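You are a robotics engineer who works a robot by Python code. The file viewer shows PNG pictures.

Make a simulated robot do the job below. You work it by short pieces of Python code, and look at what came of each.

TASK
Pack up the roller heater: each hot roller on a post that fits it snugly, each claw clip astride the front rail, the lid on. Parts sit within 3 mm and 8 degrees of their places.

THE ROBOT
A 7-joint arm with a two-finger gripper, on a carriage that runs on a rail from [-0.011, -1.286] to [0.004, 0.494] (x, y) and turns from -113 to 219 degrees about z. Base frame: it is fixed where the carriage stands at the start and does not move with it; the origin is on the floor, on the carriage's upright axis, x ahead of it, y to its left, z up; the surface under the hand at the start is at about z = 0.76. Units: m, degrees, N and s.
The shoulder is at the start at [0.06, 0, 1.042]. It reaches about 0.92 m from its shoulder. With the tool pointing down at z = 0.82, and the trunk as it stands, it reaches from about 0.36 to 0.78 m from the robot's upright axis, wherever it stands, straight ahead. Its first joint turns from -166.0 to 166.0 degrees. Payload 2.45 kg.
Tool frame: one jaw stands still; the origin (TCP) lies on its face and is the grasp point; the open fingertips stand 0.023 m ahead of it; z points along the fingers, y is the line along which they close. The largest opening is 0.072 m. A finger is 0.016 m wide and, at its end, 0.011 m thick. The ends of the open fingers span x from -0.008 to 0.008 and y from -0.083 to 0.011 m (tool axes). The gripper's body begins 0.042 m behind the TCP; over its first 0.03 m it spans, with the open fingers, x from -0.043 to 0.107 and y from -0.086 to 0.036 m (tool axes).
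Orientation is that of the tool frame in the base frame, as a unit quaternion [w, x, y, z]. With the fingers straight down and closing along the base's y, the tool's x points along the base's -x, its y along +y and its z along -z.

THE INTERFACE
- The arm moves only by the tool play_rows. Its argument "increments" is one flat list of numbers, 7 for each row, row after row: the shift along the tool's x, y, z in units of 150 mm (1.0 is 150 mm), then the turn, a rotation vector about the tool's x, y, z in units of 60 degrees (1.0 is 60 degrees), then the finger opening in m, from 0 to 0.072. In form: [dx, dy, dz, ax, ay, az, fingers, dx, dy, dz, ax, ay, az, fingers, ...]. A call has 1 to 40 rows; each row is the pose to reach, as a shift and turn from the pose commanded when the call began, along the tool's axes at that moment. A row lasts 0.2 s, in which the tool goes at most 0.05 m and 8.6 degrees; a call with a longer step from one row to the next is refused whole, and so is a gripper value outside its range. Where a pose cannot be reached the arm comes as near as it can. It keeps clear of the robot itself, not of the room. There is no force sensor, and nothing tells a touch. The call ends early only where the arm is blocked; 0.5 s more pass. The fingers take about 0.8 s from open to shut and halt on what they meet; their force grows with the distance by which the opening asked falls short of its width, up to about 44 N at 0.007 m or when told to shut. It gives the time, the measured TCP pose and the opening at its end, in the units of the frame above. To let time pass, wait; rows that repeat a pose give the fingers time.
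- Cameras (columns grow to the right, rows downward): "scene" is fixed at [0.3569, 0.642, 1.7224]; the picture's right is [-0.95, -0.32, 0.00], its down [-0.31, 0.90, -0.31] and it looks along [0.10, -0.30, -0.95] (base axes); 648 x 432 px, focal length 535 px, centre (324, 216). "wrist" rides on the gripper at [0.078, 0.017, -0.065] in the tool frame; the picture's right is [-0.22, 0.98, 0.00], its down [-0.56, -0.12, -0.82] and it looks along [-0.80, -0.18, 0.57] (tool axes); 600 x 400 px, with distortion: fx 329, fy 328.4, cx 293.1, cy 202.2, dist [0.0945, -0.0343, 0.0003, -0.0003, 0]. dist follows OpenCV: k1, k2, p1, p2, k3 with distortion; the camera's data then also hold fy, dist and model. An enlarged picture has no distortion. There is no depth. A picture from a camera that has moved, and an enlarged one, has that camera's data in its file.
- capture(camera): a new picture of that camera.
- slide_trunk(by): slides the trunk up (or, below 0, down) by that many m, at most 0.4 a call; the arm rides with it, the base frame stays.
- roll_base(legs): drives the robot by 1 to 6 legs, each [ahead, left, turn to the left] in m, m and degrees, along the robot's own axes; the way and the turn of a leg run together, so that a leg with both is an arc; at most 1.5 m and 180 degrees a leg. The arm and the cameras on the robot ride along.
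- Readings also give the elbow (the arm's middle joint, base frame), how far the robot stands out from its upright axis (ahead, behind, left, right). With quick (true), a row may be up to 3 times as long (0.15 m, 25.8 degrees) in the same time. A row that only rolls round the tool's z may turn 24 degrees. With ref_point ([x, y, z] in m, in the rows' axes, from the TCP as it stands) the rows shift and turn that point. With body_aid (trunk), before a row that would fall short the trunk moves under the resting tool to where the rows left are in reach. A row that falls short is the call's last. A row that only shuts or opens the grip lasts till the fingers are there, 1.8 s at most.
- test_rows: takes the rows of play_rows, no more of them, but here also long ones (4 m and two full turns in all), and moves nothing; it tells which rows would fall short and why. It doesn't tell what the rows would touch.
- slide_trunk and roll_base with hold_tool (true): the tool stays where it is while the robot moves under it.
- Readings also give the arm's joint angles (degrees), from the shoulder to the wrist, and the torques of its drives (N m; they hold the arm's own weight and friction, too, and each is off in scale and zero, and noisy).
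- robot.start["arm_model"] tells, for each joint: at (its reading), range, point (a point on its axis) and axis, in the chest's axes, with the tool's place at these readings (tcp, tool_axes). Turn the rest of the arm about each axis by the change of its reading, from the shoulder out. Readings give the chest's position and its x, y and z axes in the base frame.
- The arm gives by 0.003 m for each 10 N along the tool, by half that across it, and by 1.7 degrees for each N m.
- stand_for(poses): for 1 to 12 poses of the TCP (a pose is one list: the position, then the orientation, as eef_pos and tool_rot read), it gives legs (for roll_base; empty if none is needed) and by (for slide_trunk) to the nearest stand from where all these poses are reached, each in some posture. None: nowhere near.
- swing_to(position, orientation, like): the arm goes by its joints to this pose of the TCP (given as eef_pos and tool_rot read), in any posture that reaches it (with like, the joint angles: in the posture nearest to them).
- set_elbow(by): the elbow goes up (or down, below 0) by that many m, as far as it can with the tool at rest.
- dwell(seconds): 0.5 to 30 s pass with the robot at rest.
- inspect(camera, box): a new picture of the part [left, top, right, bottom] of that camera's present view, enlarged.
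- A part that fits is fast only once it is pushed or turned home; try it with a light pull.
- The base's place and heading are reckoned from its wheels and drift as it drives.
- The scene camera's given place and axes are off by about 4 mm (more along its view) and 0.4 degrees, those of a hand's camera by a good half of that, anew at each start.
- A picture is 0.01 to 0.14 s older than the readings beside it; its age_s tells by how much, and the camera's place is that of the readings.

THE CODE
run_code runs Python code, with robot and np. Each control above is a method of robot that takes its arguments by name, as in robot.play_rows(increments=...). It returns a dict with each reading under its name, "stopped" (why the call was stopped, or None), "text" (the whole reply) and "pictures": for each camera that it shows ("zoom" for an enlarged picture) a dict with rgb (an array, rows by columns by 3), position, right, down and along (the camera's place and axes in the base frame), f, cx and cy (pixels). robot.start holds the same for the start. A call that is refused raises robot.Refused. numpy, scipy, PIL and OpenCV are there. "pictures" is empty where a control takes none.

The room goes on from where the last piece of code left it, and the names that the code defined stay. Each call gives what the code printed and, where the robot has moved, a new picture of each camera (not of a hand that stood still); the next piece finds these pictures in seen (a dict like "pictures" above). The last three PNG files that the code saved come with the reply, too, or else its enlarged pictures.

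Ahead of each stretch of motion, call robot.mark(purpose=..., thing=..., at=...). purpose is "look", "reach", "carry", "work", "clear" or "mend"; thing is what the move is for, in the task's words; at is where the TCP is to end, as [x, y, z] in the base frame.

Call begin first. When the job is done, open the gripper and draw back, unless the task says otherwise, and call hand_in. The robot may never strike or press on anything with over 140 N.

Request:
begin()

```text
The code runs in /workdir/runs/start0.
t: 0.0
eef_pos: [0.4052, 0.2482, 1.0372]
tool_rot: [-0.001, 0.0, 1.0, 0.001]
gripper_width: 0.072
joint angles: [-27.7, 18.4, 9.7, 115.5, -18.4, 54.0, 25.5]
joint torques: [0.77, -13.52, -1.43, -7.62, -0.3, -0.06, 0.36]
elbow: [0.2007, 0.0832, 1.4167]
trunk travel left (down, up): [-0.525, 0.065]
robot x, y, heading: [0.0003, -0.0006, 0.0]
stands out: [0.464, 0.228, 0.705, 1.497]
chest position: [-0.0014, 0.0006, 1.0409]
chest axes: [[1.0, 0.0, 0.0], [0.0, 1.0, 0.0], [0.0, 0.0, 1.0]]
at 0 s; pictures: scene, wrist
```

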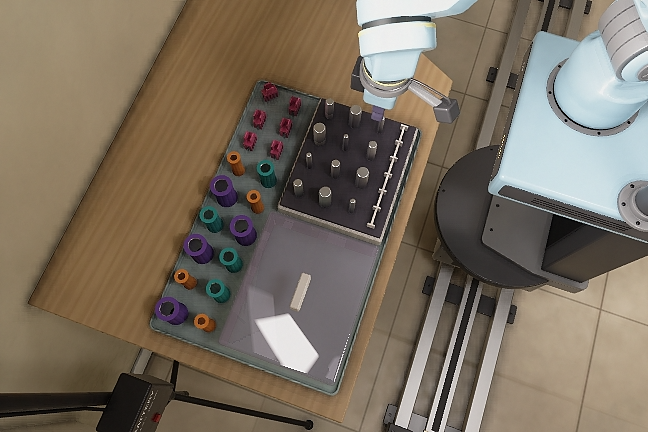

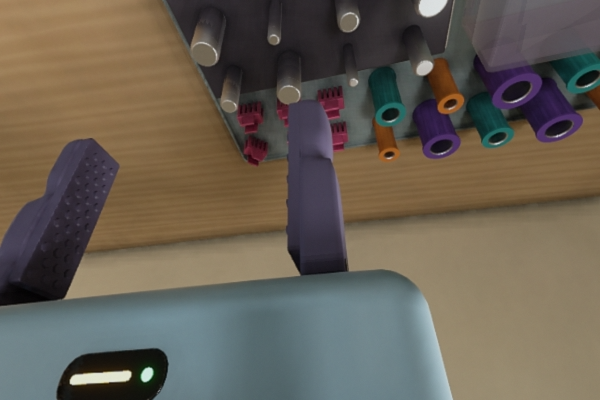

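```python
import json
from PIL import Image
print({k:v for k,v in robot.start.items() if k not in('pictures','text')})
for k,p in robot.start['pictures'].items():
    print(k,{a:b for a,b in p.items() if a!='rgb'})
def sv(p,name):
    Image.fromarray(np.asarray(p['rgb']).astype(np.uint8)).save(name)
z1=robot.inspect(camera='scene',box=[270,85,432,255])
z2=robot.inspect(camera='scene',box=[200,70,320,190])
z3=robot.inspect(camera='scene',box=[140,140,290,350])
for i,z in enumerate([z1,z2,z3]):
    p=z['pictures']['zoom']; print(p['rgb'].shape,{a:b for a,b in p.items() if a!='rgb'}); sv(p,f'z{i}.png')
```

```text
{'stopped': None, 't': 0.0, 'eef_pos': [0.4052, 0.2482, 1.0372], 'tool_rot': [-0.001, 0.0, 1.0, 0.001], 'gripper_width': 0.072, 'joint angles': [-27.7, 18.4, 9.7, 115.5, -18.4, 54.0, 25.5], 'joint torques': [0.77, -13.52, -1.43, -7.62, -0.3, -0.06, 0.36], 'elbow': [0.2007, 0.0832, 1.4167], 'trunk travel left (down, up)': [-0.525, 0.065], 'robot x, y, heading': [0.0003, -0.0006, 0.0], 'stands out': [0.464, 0.228, 0.705, 1.497], 'chest position': [-0.0014, 0.0006, 1.0409], 'chest axes': [[1.0, 0.0, 0.0], [0.0, 1.0, 0.0], [0.0, 0.0, 1.0]], 'arm_model': {'at': [-27.68, 18.42, 9.74, 115.54, -18.44, 54.0, 25.45], 'range': [[-164.0, 164.0], [-84.0, 118.0], [-147.0, 147.0], [2.0, 147.0], [-164.0, 164.0], [-164.0, 164.0], [-172.0, 172.0]], 'point': [[0.06, 0.0, -0.1684], [0.06, 0.0, 0.0], [0.0941, 0.0179, 0.1155], [0.2023, 0.0819, 0.3732], [0.2819, 0.1448, 0.3292], [0.4044, 0.247, 0.1771], [0.4044, 0.2471, 0.1071]], 'axis': [[0.0, 0.0, -1.0], [-0.4645, 0.8856, 0.0], [0.2798, 0.1468, 0.9488], [-0.5999, 0.7983, 0.0534], [0.5557, 0.4637, -0.6901], [-0.3726, 0.7824, -0.499], [0.0001, 0.0016, -1.0]], 'slides': [False, False, False, False, False, False, False], 'tcp': [0.4044,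 0.2472, -0.0045], 'tool_axes': [[-1.0, -0.0006, -0.0001], [-0.0006, 1.0, 0.0016], [0.0001, 0.0016, -1.0]]}}
scene {'position': array([0.3569, 0.642 , 1.7224]), 'right': array([-0.9459, -0.3246,  0.    ]), 'down': array([-0.3083,  0.8984, -0.3126]), 'along': array([ 0.1015, -0.2957, -0.9499]), 'f': 535.4, 'cx': 324.0, 'cy': 216.0, 'age_s': 0.033}
wrist {'position': array([0.3251, 0.2637, 1.103 ]), 'right': array([0.2178, 0.976 , 0.0015]), 'down': array([ 0.559 , -0.126 ,  0.8196]), 'along': array([ 0.8   , -0.1777, -0.573 ]), 'f': 329.0, 'cx': 293.1, 'cy': 202.2, 'fy': 328.4, 'dist': array([ 0.0945, -0.0343,  0.0003, -0.0003,  0.    ]), 'model': 'radial', 'age_s': 0.038}
(432, 648, 3) {'position': array([0.3569, 0.642 , 1.7224]), 'right': array([-0.9459, -0.3246,  0.    ]), 'down': array([-0.3083,  0.8984, -0.3126]), 'along': array([ 0.1015, -0.2957, -0.9499]), 'f': 1360.5, 'cx': 255.4, 'cy': 332.9, 'age_s': 0.033}
(432, 648, 3) {'position': array([0.3569, 0.642 , 1.7224]), 'right': array([-0.9459, -0.3246,  0.    ]), 'down': array([-0.3083,  0.8984, -0.3126]), 'along': array([ 0.1015, -0.2957, -0.9499]), 'f': 1927.3, 'cx': 554.4, 'cy': 525.6, 'age_s': 0.033}
(432, 648, 3) {'position': array([0.3569, 0.642 , 1.7224]), 'right': array([-0.9459, -0.3246,  0.    ]), 'down': array([-0.3083,  0.8984, -0.3126]), 'along': array([ 0.1015, -0.2957, -0.9499]), 'f': 1101.3, 'cx': 548.2, 'cy': 156.3, 'age_s': 0.033}
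at 0 s; pictures: z0.png, z1.png, z2.png
```

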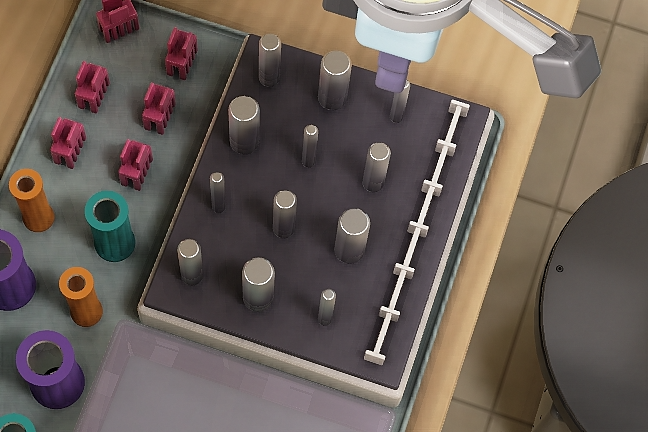

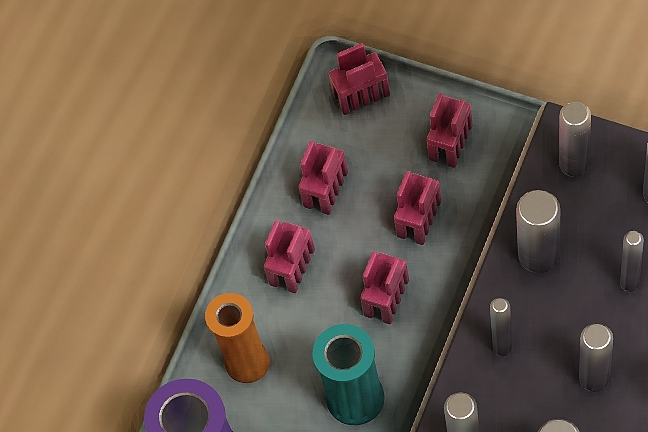

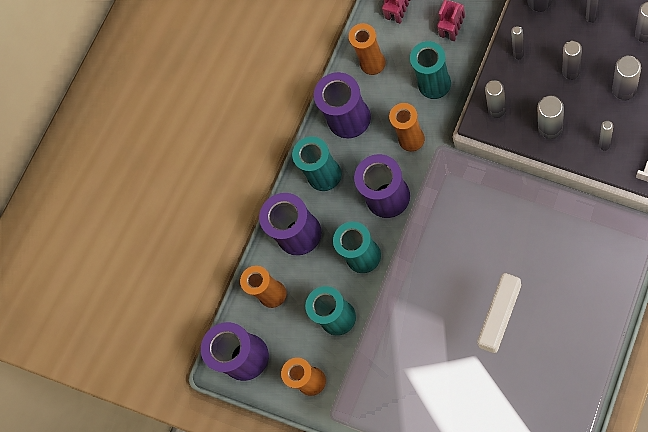

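```python
Z={}
def zoom(cam,box,name=None,up=2):
    p=robot.inspect(camera=cam,box=box)['pictures']['zoom']
    if name:
        Z[name]=p
        im=Image.fromarray(np.asarray(p['rgb']).astype(np.uint8))
        if up!=1: im=im.resize((im.width*up,im.height*up),Image.BICUBIC)
        im.save(name+'.png')
    return p
zoom('scene',[230,75,338,147],'a')
zoom('scene',[340,110,448,182],'b')
zoom('scene',[320,175,428,247],'c')
for k in 'abc': print({a:b for a,b in Z[k].items() if a in('f','cx','cy')})
```

```text
{'f': 3212.2, 'cx': 564.0, 'cy': 846.0}
{'f': 3212.2, 'cx': -96.0, 'cy': 636.0}
{'f': 3212.2, 'cx': 24.0, 'cy': 246.0}
at 0 s; pictures: a.png, b.png, c.png
```

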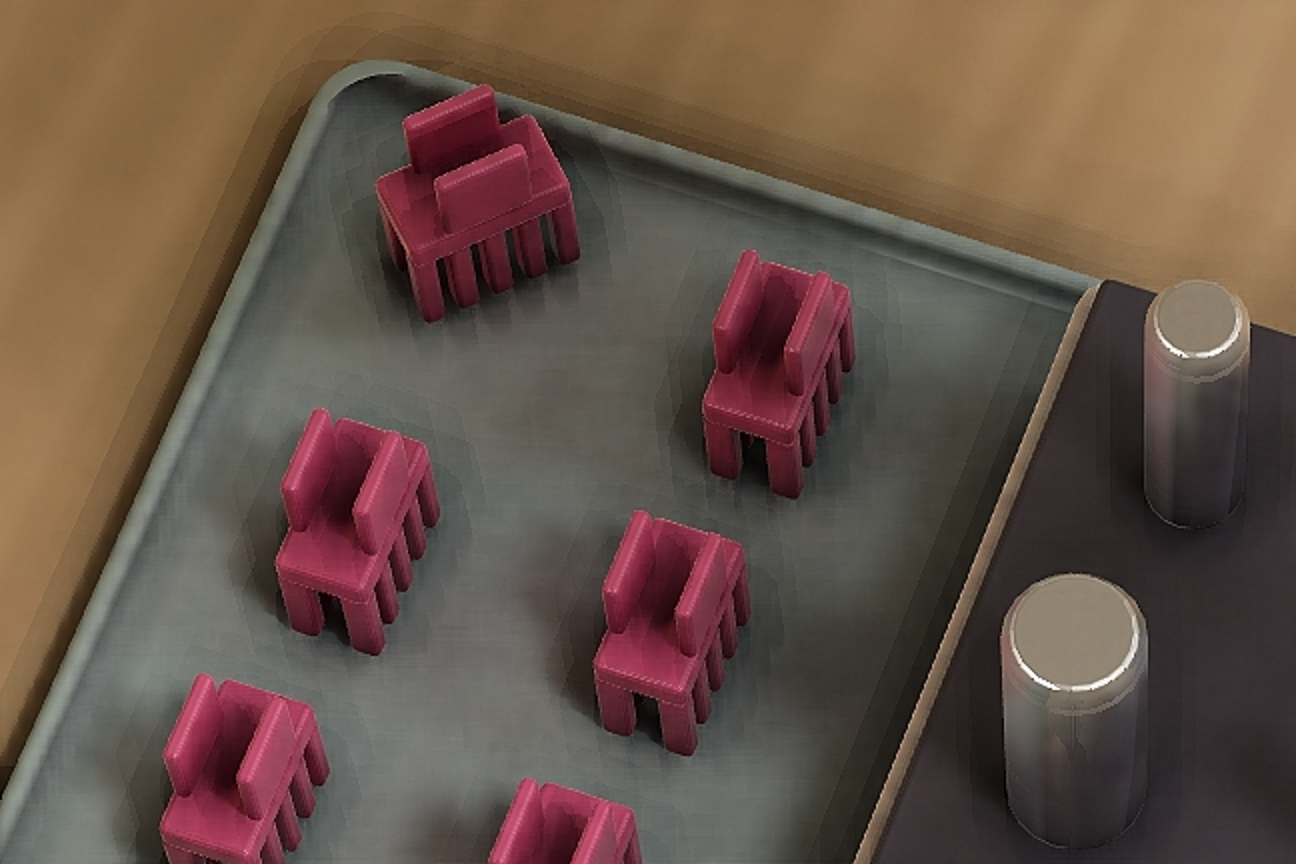

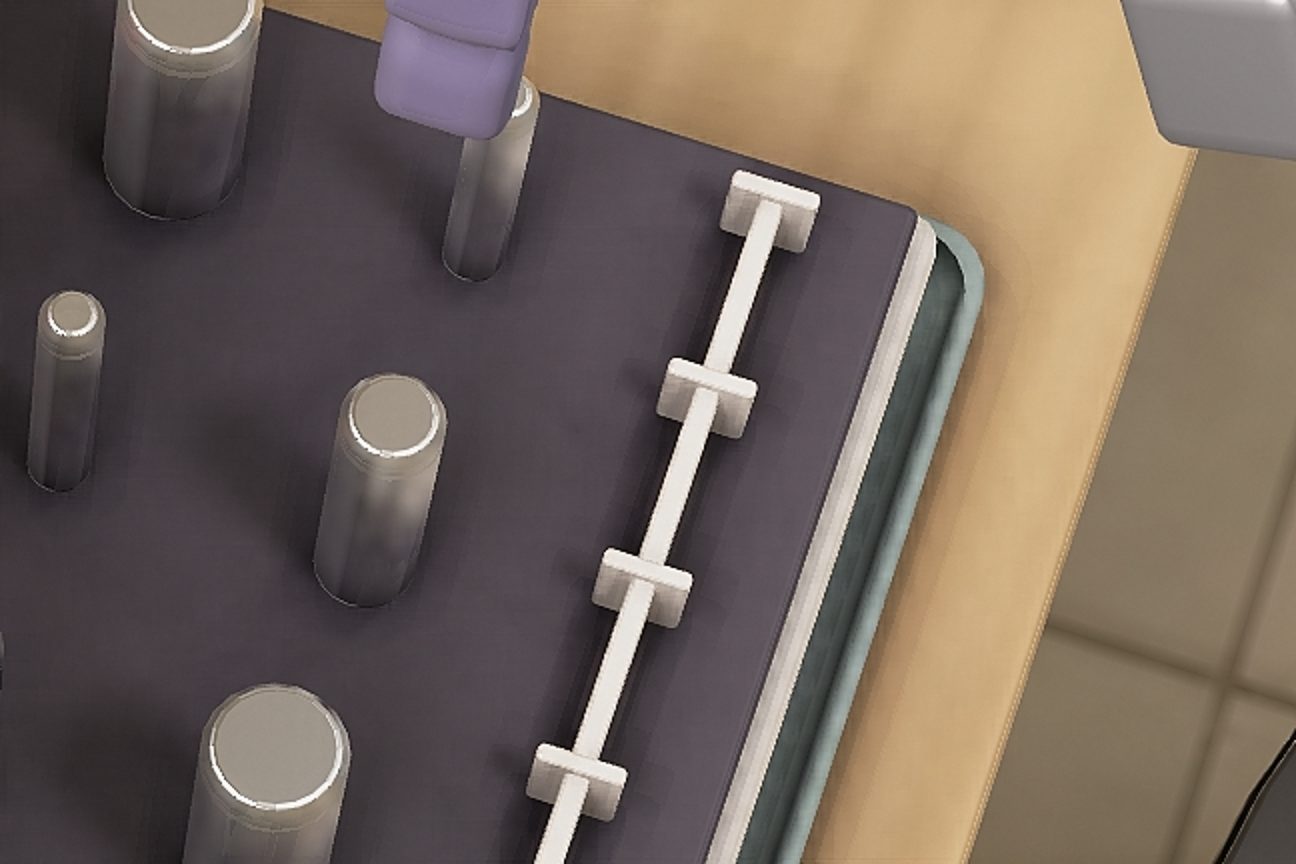

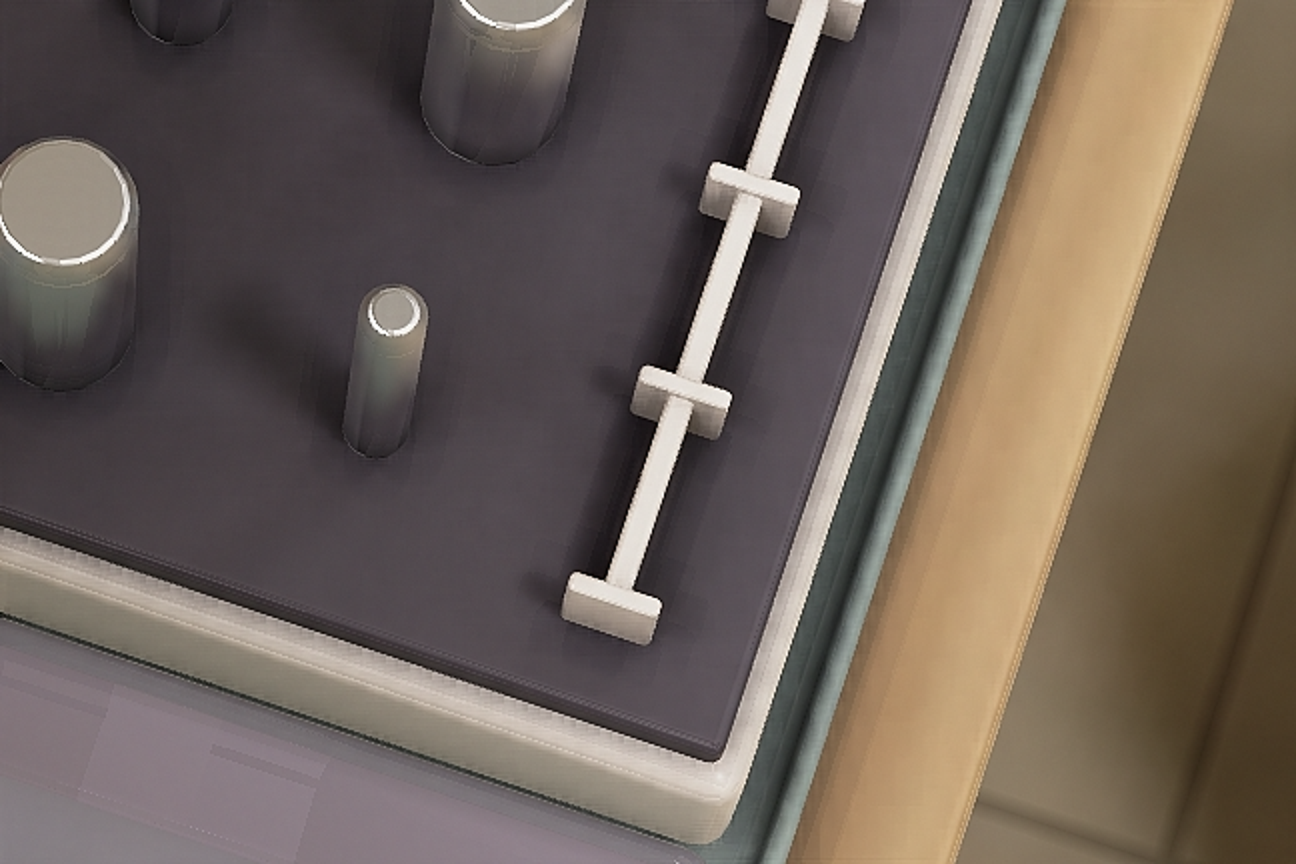

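```python
import cv2
def mosaic(x0,y0,nx,ny,cam='scene',w=108,h=72):
    rows=[];p0=None
    for j in range(ny):
        r=[]
        for i in range(nx):
            p=robot.inspect(camera=cam,box=[x0+i*w,y0+j*h,x0+(i+1)*w,y0+(j+1)*h])['pictures']['zoom']
            if p0 is None: p0=dict(p)
            r.append(np.asarray(p['rgb']))
        rows.append(np.hstack(r))
    p0['rgb']=np.vstack(rows)
    return p0
M0=mosaic(130,60,3,5)
print(M0['rgb'].shape,M0['f'],M0['cx'],M0['cy'])
np.save('M0.npy',M0['rgb'])
def crop(p,box,name,up=1):
    im=Image.fromarray(np.asarray(p['rgb']).astype(np.uint8)).crop(box)
    if up!=1: im=im.resize((int(im.width*up),int(im.height*up)),Image.BICUBIC)
    im.save(name+'.png')
crop(M0,(850,150,1850,1150),'a')
crop(M0,(50,450,1050,1750),'b')
crop(M0,(450,850,1650,2100),'c')
```

```text
(2160, 1944, 3) 3212.2 1164.0 936.0
at 0 s; pictures: a.png, b.png, c.png
```

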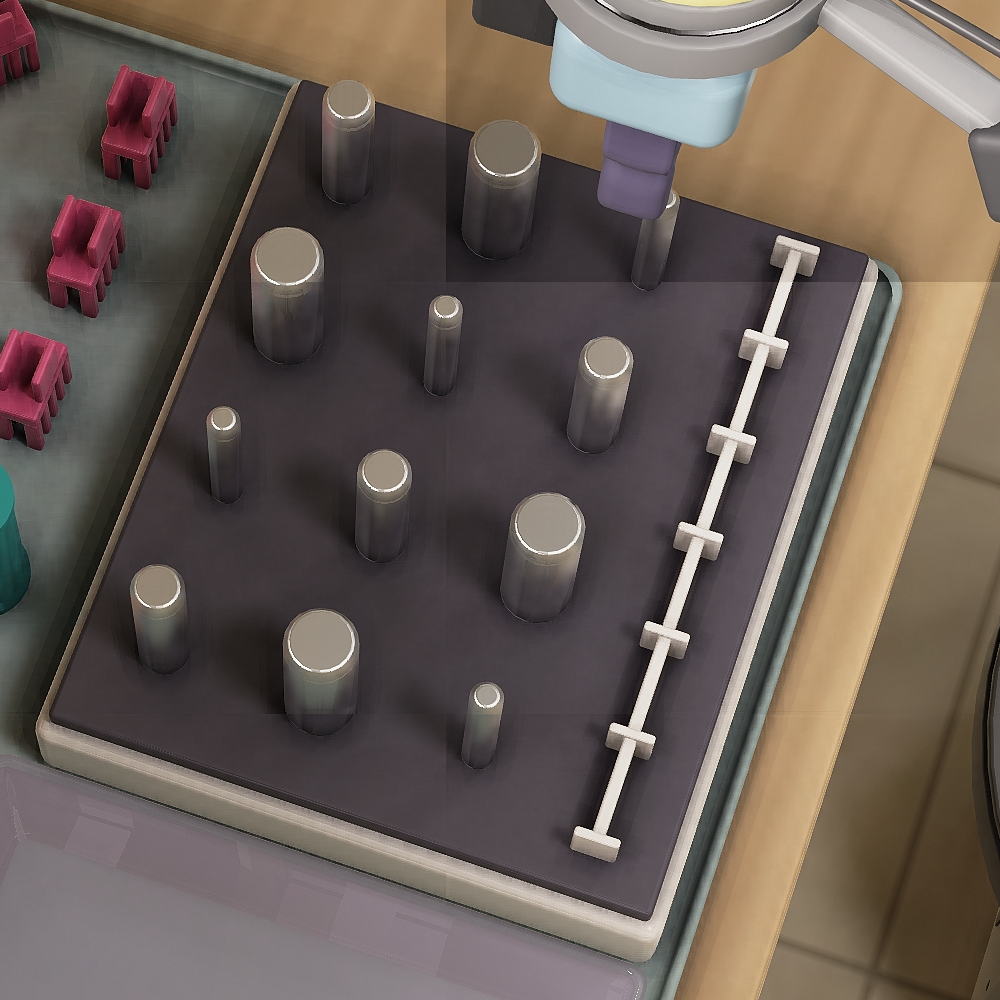

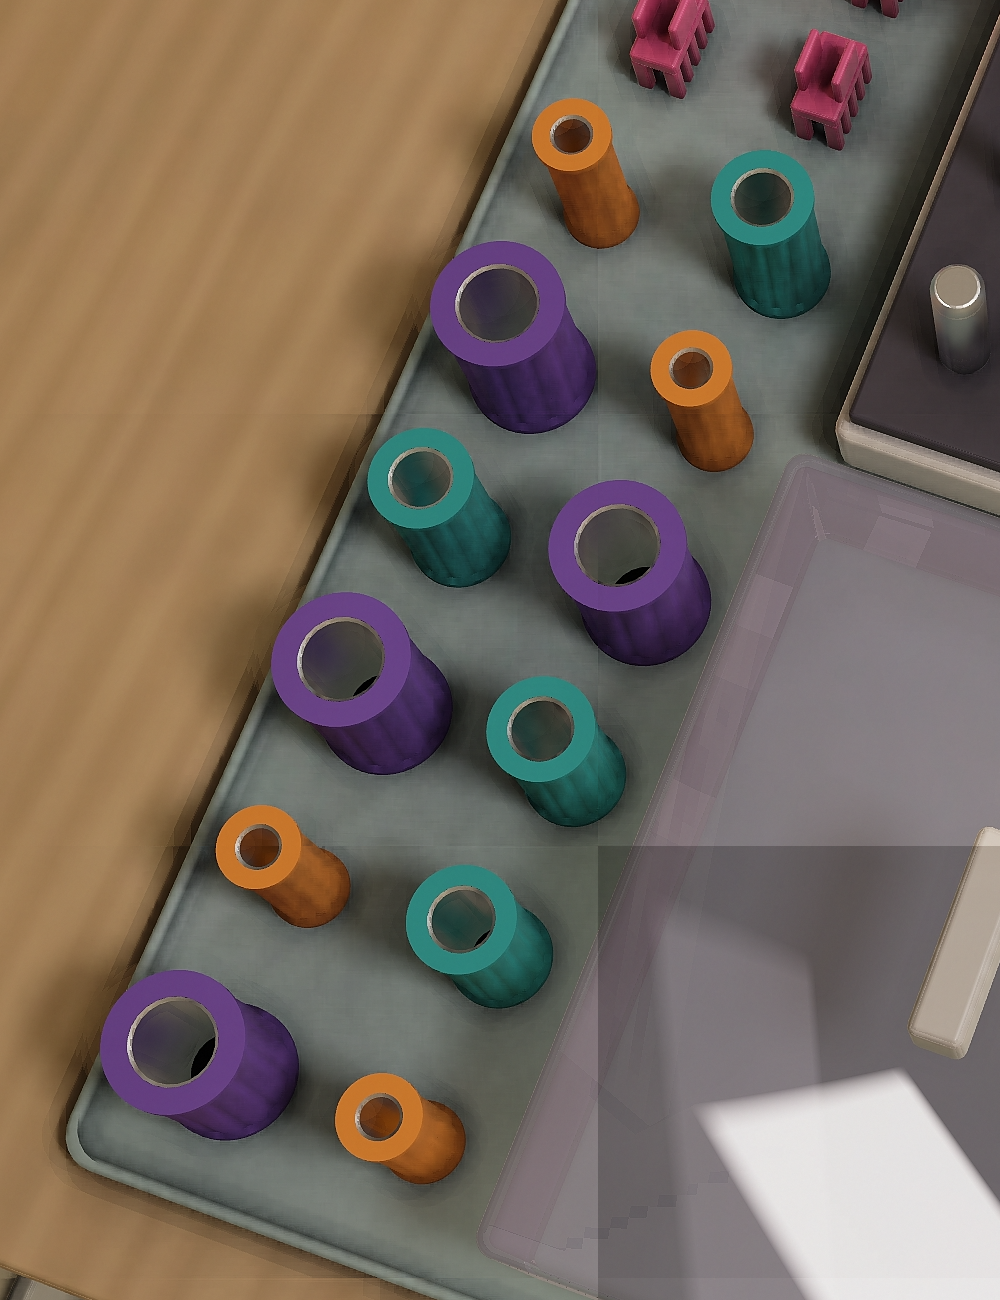

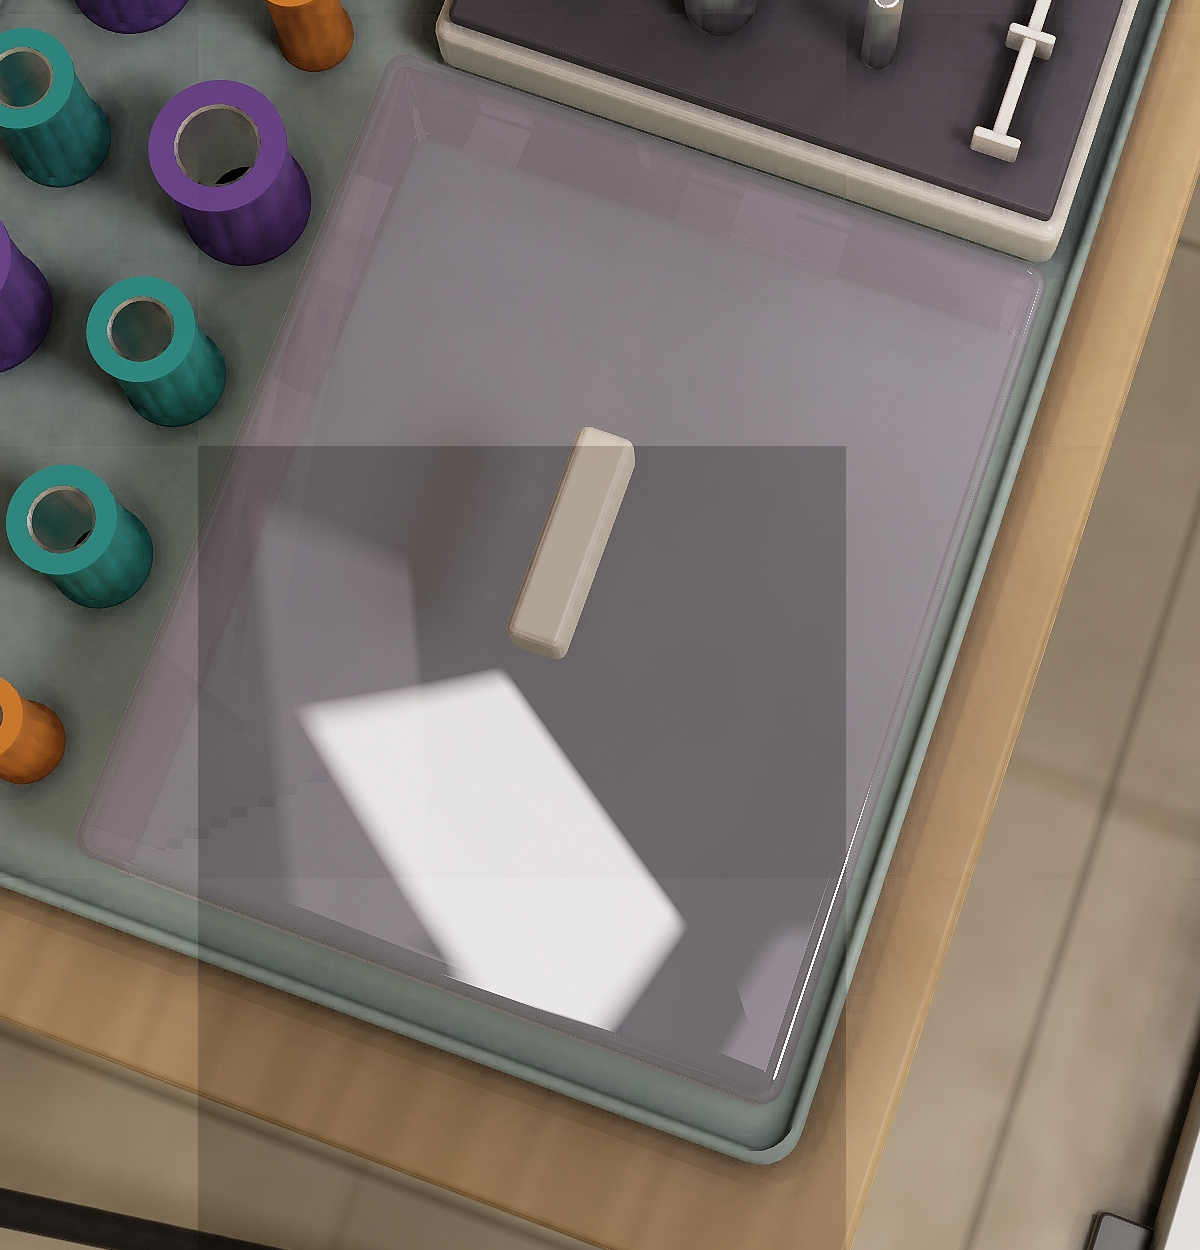

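```python
for nm,box in [('a',[150,0,450,200]),('b',[330,0,600,180]),('c',[0,80,400,346])]:
    p=zoom('wrist',box,nm)
    print({a:b for a,b in p.items() if a!='rgb'},p['rgb'].shape)
W0={k:Z[k] for k in 'abc'}
```

```text
{'position': array([0.3251, 0.2637, 1.103 ]), 'right': array([0.2178, 0.976 , 0.0015]), 'down': array([ 0.559 , -0.126 ,  0.8196]), 'along': array([ 0.8   , -0.1777, -0.573 ]), 'f': 668.6, 'cx': 286.5, 'cy': 400.0, 'age_s': 0.038} (396, 600, 3)
{'position': array([0.3251, 0.2637, 1.103 ]), 'right': array([0.2178, 0.976 , 0.0015]), 'down': array([ 0.559 , -0.126 ,  0.8196]), 'along': array([ 0.8   , -0.1777, -0.573 ]), 'f': 741.7, 'cx': -69.2, 'cy': 443.4, 'age_s': 0.038} (396, 600, 3)
{'position': array([0.3251, 0.2637, 1.103 ]), 'right': array([0.2178, 0.976 , 0.0015]), 'down': array([ 0.559 , -0.126 ,  0.8196]), 'along': array([ 0.8   , -0.1777, -0.573 ]), 'f': 498.8, 'cx': 431.0, 'cy': 182.2, 'age_s': 0.038} (396, 600, 3)
at 0 s; pictures: a.png, b.png, c.png
```

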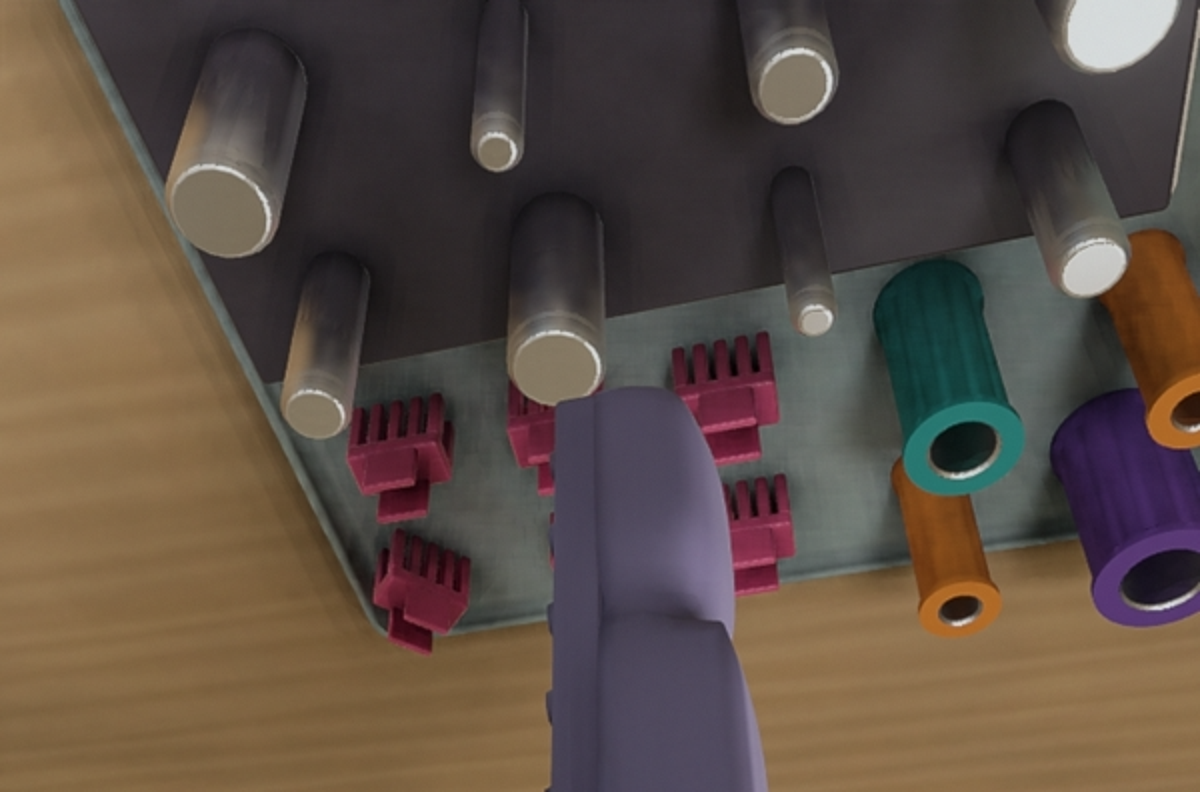

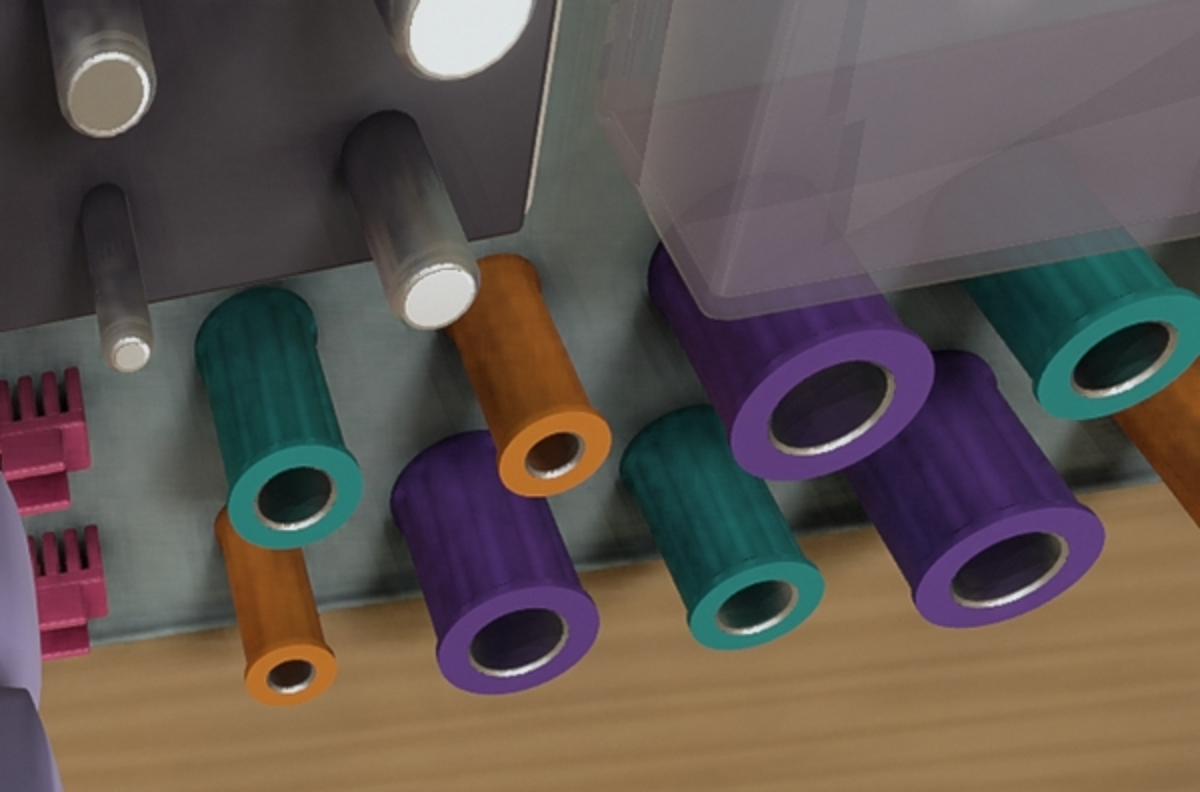

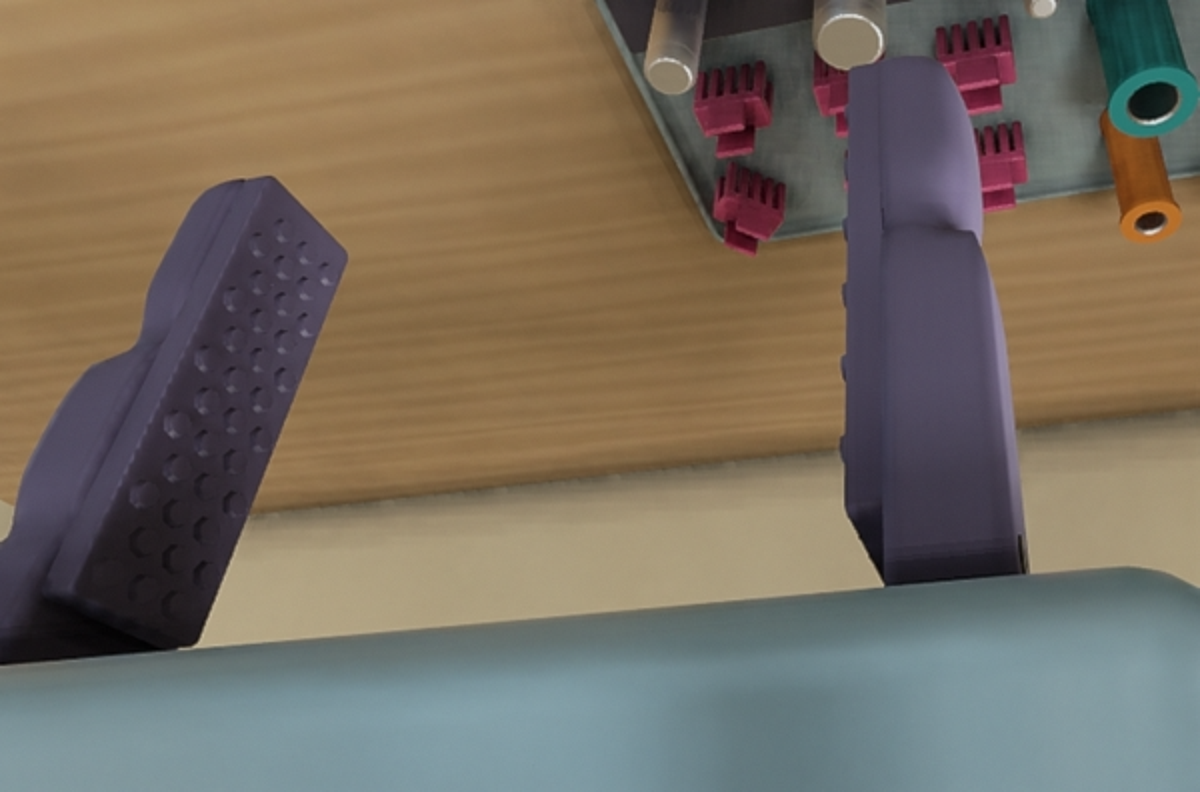

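```python
from scipy.spatial.transform import Rotation as Rot
from scipy.optimize import least_squares
np.set_printoptions(precision=4,suppress=True,linewidth=160)
def ray(p,u,v):
    d=np.array(p['along'])+np.array(p['right'])*(u-p['cx'])/p['f']+np.array(p['down'])*(v-p['cy'])/p['f']
    return np.array(p['position']),d/np.linalg.norm(d)
def onz(p,u,v,z):
    o,d=ray(p,u,v); return o+d*(z-o[2])/d[2]
def proj(p,X):
    X=np.asarray(X)-np.array(p['position'])
    w=X@np.array(p['along'])
    return np.stack([p['cx']+p['f']*(X@np.array(p['right']))/w,p['cy']+p['f']*(X@np.array(p['down']))/w],-1)
def tri(rays):
    A=np.zeros((3,3));b=np.zeros(3)
    for o,d in rays:
        P=np.eye(3)-np.outer(d,d);A+=P;b+=P@o
    X=np.linalg.solve(A,b)
    return X,[np.linalg.norm(np.cross(X-o,d)) for o,d in rays]
post_px={'00':(348,100),'01':(287,255),'02':(223,418),'03':(157,586),'10':(505,148),'11':(446,307),'12':(385,470),'13':(321,641),'21':(607,357),'22':(548,523),'23':(487,695)}
post_px={k:(u+850,v+150) for k,(u,v) in post_px.items()}
wa={'00':(316,414),'01':(556,368),'02':(815,319),'03':(1093,268),'10':(221,210),'11':(496,151),'12':(794,86)}
for k,(u,v) in wa.items():
    print(k,*tri([ray(M0,*post_px[k]),ray(W0['a'],u/2,v/2)]))
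rol_px={'O1':(572,134),'T1':(763,198),'P1':(498,303),'O2':(691,368),'T2':(421,478),'P2':(618,545),'P3':(341,659),'T3':(541,729),'O3':(259,847),'T4':(462,919),'P4':(174,1041),'O4':(379,1117)}
rol_px={k:(u+50,v+450) for k,(u,v) in rol_px.items()}
wb={'O1':(291,675),'T1':(295,497),'P1':(519,640),'O2':(554,454),'T2':(757,605),'P2':(832,405),'P3':(1010,567)}
for k,(u,v) in wb.items():
    print(k,*tri([ray(M0,*rol_px[k]),ray(W0['b'],u/2,v/2)]))
print('plate corner',*tri([ray(M0,850+303,150+81),ray(W0['a'],265/2,383/2)]))
print('plate corner',*tri([ray(M0,850+51,150+714),ray(W0['a'],1170/2,208/2)]))
```

```text
00 [0.5115 0.1597 0.8514] [np.float64(0.0017476355856128815), np.float64(0.0017476355856128284)]
01 [0.5109 0.2171 0.853 ] [np.float64(0.002384251863816932), np.float64(0.002384251863817056)]
02 [0.5105 0.2746 0.8544] [np.float64(0.002715531737528522), np.float64(0.002715531737528467)]
03 [0.5101 0.3315 0.8559] [np.float64(0.002943817368687968), np.float64(0.0029438173686879)]
10 [0.461  0.1587 0.849 ] [np.float64(0.0019762639944518887), np.float64(0.001976263994451903)]
11 [0.4602 0.2173 0.8522] [np.float64(0.0022412561403112544), np.float64(0.0022412561403112696)]
12 [0.4596 0.2746 0.8546] [np.float64(0.0026592466215095622), np.float64(0.0026592466215094508)]
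O1 [0.6444 0.3115 0.8242] [np.float64(0.0026976681865706798), np.float64(0.0026976681865707865)]
T1 [0.5818 0.3119 0.8235] [np.float64(0.002596192478300994), np.float64(0.002596192478301001)]
P1 [0.6441 0.3704 0.8246] [np.float64(0.0031133276423190447), np.float64(0.0031133276423189484)]
O2 [0.5819 0.3704 0.824 ] [np.float64(0.002893986460274585), np.float64(0.002893986460274535)]
T2 [0.6441 0.4288 0.8247] [np.float64(0.003197739941506007), np.float64(0.003197739941506077)]
P2 [0.5814 0.429  0.8246] [np.float64(0.003385476974966699), np.float64(0.00338547697496671)]
P3 [0.644  0.4873 0.825 ] [np.float64(0.003555276160351423), np.float64(0.003555276160351524)]
plate corner [0.537  0.1288 0.7992] [np.float64(0.0017142136376524539), np.float64(0.0017142136376525083)]
plate corner [0.5354 0.3625 0.8045] [np.float64(0.002996095388370337), np.float64(0.0029960953883703422)]
at 0 s; pictures: none, as the robot has not moved
```

```python
from scipy import ndimage as ndi
def samp(p,uv):
    if '_f' not in p: p['_f']=np.asarray(p['rgb']).astype(np.float32)
    im=p['_f']; sh=uv.shape[:-1]
    u=uv[...,0].ravel()-0.5; v=uv[...,1].ravel()-0.5
    out=np.stack([ndi.map_coordinates(im[...,c],[v,u],order=1,mode='nearest') for c in range(3)],-1)
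    ok=(u>1)&(v>1)&(u<im.shape[1]-2)&(v<im.shape[0]-2)
    return out.reshape(*sh,3),ok.reshape(sh)
def fitcirc(p,X,r,d=0.0012,it=3,N=120,ang=None,fixr=False,mode='inner',thr=14):
    """edge of a flat evenly coloured face; mode inner: face lies inside of the edge, outer: outside"""
    X=np.array(X,float)
    th=np.linspace(0,2*np.pi,N,endpoint=False) if ang is None else np.radians(np.linspace(*ang,N))
    e=np.stack([np.cos(th),np.sin(th),0*th],-1)
    for k in range(it):
        s=np.linspace(-d,d,61)
        P=X+e[:,None,:]*(r+s)[None,:,None]
        c,ok=samp(p,proj(p,P))
        g=np.linalg.norm(ndi.gaussian_filter1d(c,2.0,axis=1,order=1,mode='nearest'),axis=2)
        pts=[];ws=[]
        for i in range(N):
            if not ok[i].all(): continue
            gi=g[i]
            pk=[j for j in range(2,59) if gi[j]>=gi[j-1] and gi[j]>gi[j+1] and gi[j]>0.35*gi.max() and gi[j]>0.25]
            if not pk: continue
            j=pk[0] if mode=='inner' else pk[-1] if mode=='outer' else max(pk,key=lambda j:gi[j])
            dj=0.5*(gi[j-1]-gi[j+1])/(gi[j-1]-2*gi[j]+gi[j+1]-1e-9)
            pts.append((X+e[i]*(r+s[j]+dj*(s[1]-s[0])))[:2])
        pts=np.array(pts)
        f=lambda q:(np.linalg.norm(pts-q[:2],axis=1)-(r if fixr else q[2]))*1e3
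        o=least_squares(f,[X[0],X[1],r],loss='cauchy',f_scale=0.1,x_scale=1e-3)
        X[:2]=o.x[:2]; r=r if fixr else o.x[2]
        res=f(o.x)
        d=max(d*0.7,0.0006)
    return X,r,(np.abs(res)<0.2).sum()/N,pts
def overlay(p,curves,name,box=None,up=1,pts=None):
    im=np.ascontiguousarray(np.asarray(p['rgb']).astype(np.uint8))
    if box is None: box=(0,0,im.shape[1],im.shape[0])
    box=[int(b) for b in box]
    im=np.array(Image.fromarray(im).crop(box))
    im=cv2.resize(im,None,fx=up,fy=up,interpolation=cv2.INTER_CUBIC)
    for c in curves:
        uv=(proj(p,c)-np.array(box[:2]))*up-0.5
        cv2.polylines(im,[np.round(uv*16).astype(np.int32)],False,(0,255,0),1,cv2.LINE_AA,4)
    if pts is not None:
        for q in (proj(p,pts)-np.array(box[:2]))*up-0.5: cv2.circle(im,tuple(np.round(q*16).astype(int)),32,(255,255,0),-1,cv2.LINE_AA,4)
    if name: Image.fromarray(im).save(name+'.png')
    return im
def circ(X,r,n=48):
    t=np.linspace(0,2*np.pi,n+1); return np.array(X)+r*np.stack([np.cos(t),np.sin(t),0*t],-1)
RO={'O':0.012,'T':0.0155,'P':0.020}
cur=[];S_rol={}
for k,(u,v) in rol_px.items():
    X,r,q,_=fitcirc(M0,onz(M0,u,v,0.824),RO[k[0]],d=0.002)
    X2,r2,q2,_=fitcirc(M0,X,{'O':.0063,'T':.0093,'P':.0123}[k[0]],d=0.0012,mode='outer')
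    print(k,X,round(r*1e3,2),round(q,2),(X2-X)[:2]*1e3,round(r2*1e3,2),q2); cur+=[circ(X,r),circ(X2,r2)]; S_rol[k]=X
psz={'00':'T','01':'P','02':'O','03':'T','10':'P','11':'O','12':'T','13':'P','20':'O','21':'T','22':'P','23':'O'}
RT={'O':0.003,'T':0.006,'P':0.009}
S_post={}
for k,(u,v) in post_px.items():
    X,r,q,_=fitcirc(M0,onz(M0,u,v,0.853),RT[psz[k]],d=0.001)
    print(k,X,round(r*1e3,2),round(q,2)); cur.append(circ(X,r)); S_post[k]=X
overlay(M0,cur,'a',(950,200,1550,900),2)
overlay(M0,cur,'b',(350,520,900,1150),2)
```

```text
O1 [0.6463 0.3092 0.824 ] 12.1 0.97 [-0.0154 -0.0553] 6.66 0.8166666666666667
T1 [0.5837 0.3098 0.824 ] 15.61 0.99 [-0.0307 -0.0503] 9.69 0.9333333333333333
P1 [0.6466 0.3678 0.824 ] 20.15 0.87 [-0.0688 -0.0424] 12.78 0.8916666666666667
O2 [0.5841 0.3683 0.824 ] 12.11 0.94 [ 0.0135 -0.0221] 6.63 0.9416666666666667
T2 [0.647  0.4263 0.824 ] 15.62 1.0 [-0.0725 -0.0015] 9.71 0.95
P2 [0.5844 0.4268 0.824 ] 20.14 0.83 [-0.0385 -0.0449] 12.74 0.8833333333333333
P3 [0.6473 0.4848 0.824 ] 20.13 0.87 [-0.0379 -0.0313] 12.72 0.925
T3 [0.5848 0.4853 0.824 ] 15.63 0.98 [-0.012  -0.0336] 9.67 0.9583333333333334
O3 [0.6476 0.5432 0.824 ] 12.1 0.95 [ 0.0179 -0.0077] 6.64 0.9083333333333333
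T4 [0.5851 0.5437 0.824 ] 15.6 0.98 [-0.0289 -0.0235] 9.66 0.95
P4 [0.648  0.6017 0.824 ] 20.12 0.96 [-0.1248 -0.0077] 12.78 0.875
O4 [0.5855 0.6021 0.824 ] 12.09 0.92 [ 0.0154 -0.0077] 6.62 0.9333333333333333
00 [0.5117 0.1584 0.853 ] 5.97 0.82
01 [0.5122 0.215  0.853 ] 9.09 0.76
02 [0.5124 0.2719 0.853 ] 2.92 0.94
03 [0.5127 0.3286 0.853 ] 5.92 0.89
10 [0.4611 0.1588 0.853 ] 8.99 0.85
11 [0.4616 0.2154 0.853 ] 3.03 0.69
12 [0.4619 0.2723 0.853 ] 5.99 0.7
13 [0.4623 0.3289 0.853 ] 9.02 0.72
21 [0.4108 0.2159 0.853 ] 5.85 0.86
22 [0.4112 0.2727 0.853 ] 8.87 0.88
23 [0.4116 0.3294 0.853 ] 2.85 0.67
at 0 s; pictures: a.png, b.png
```

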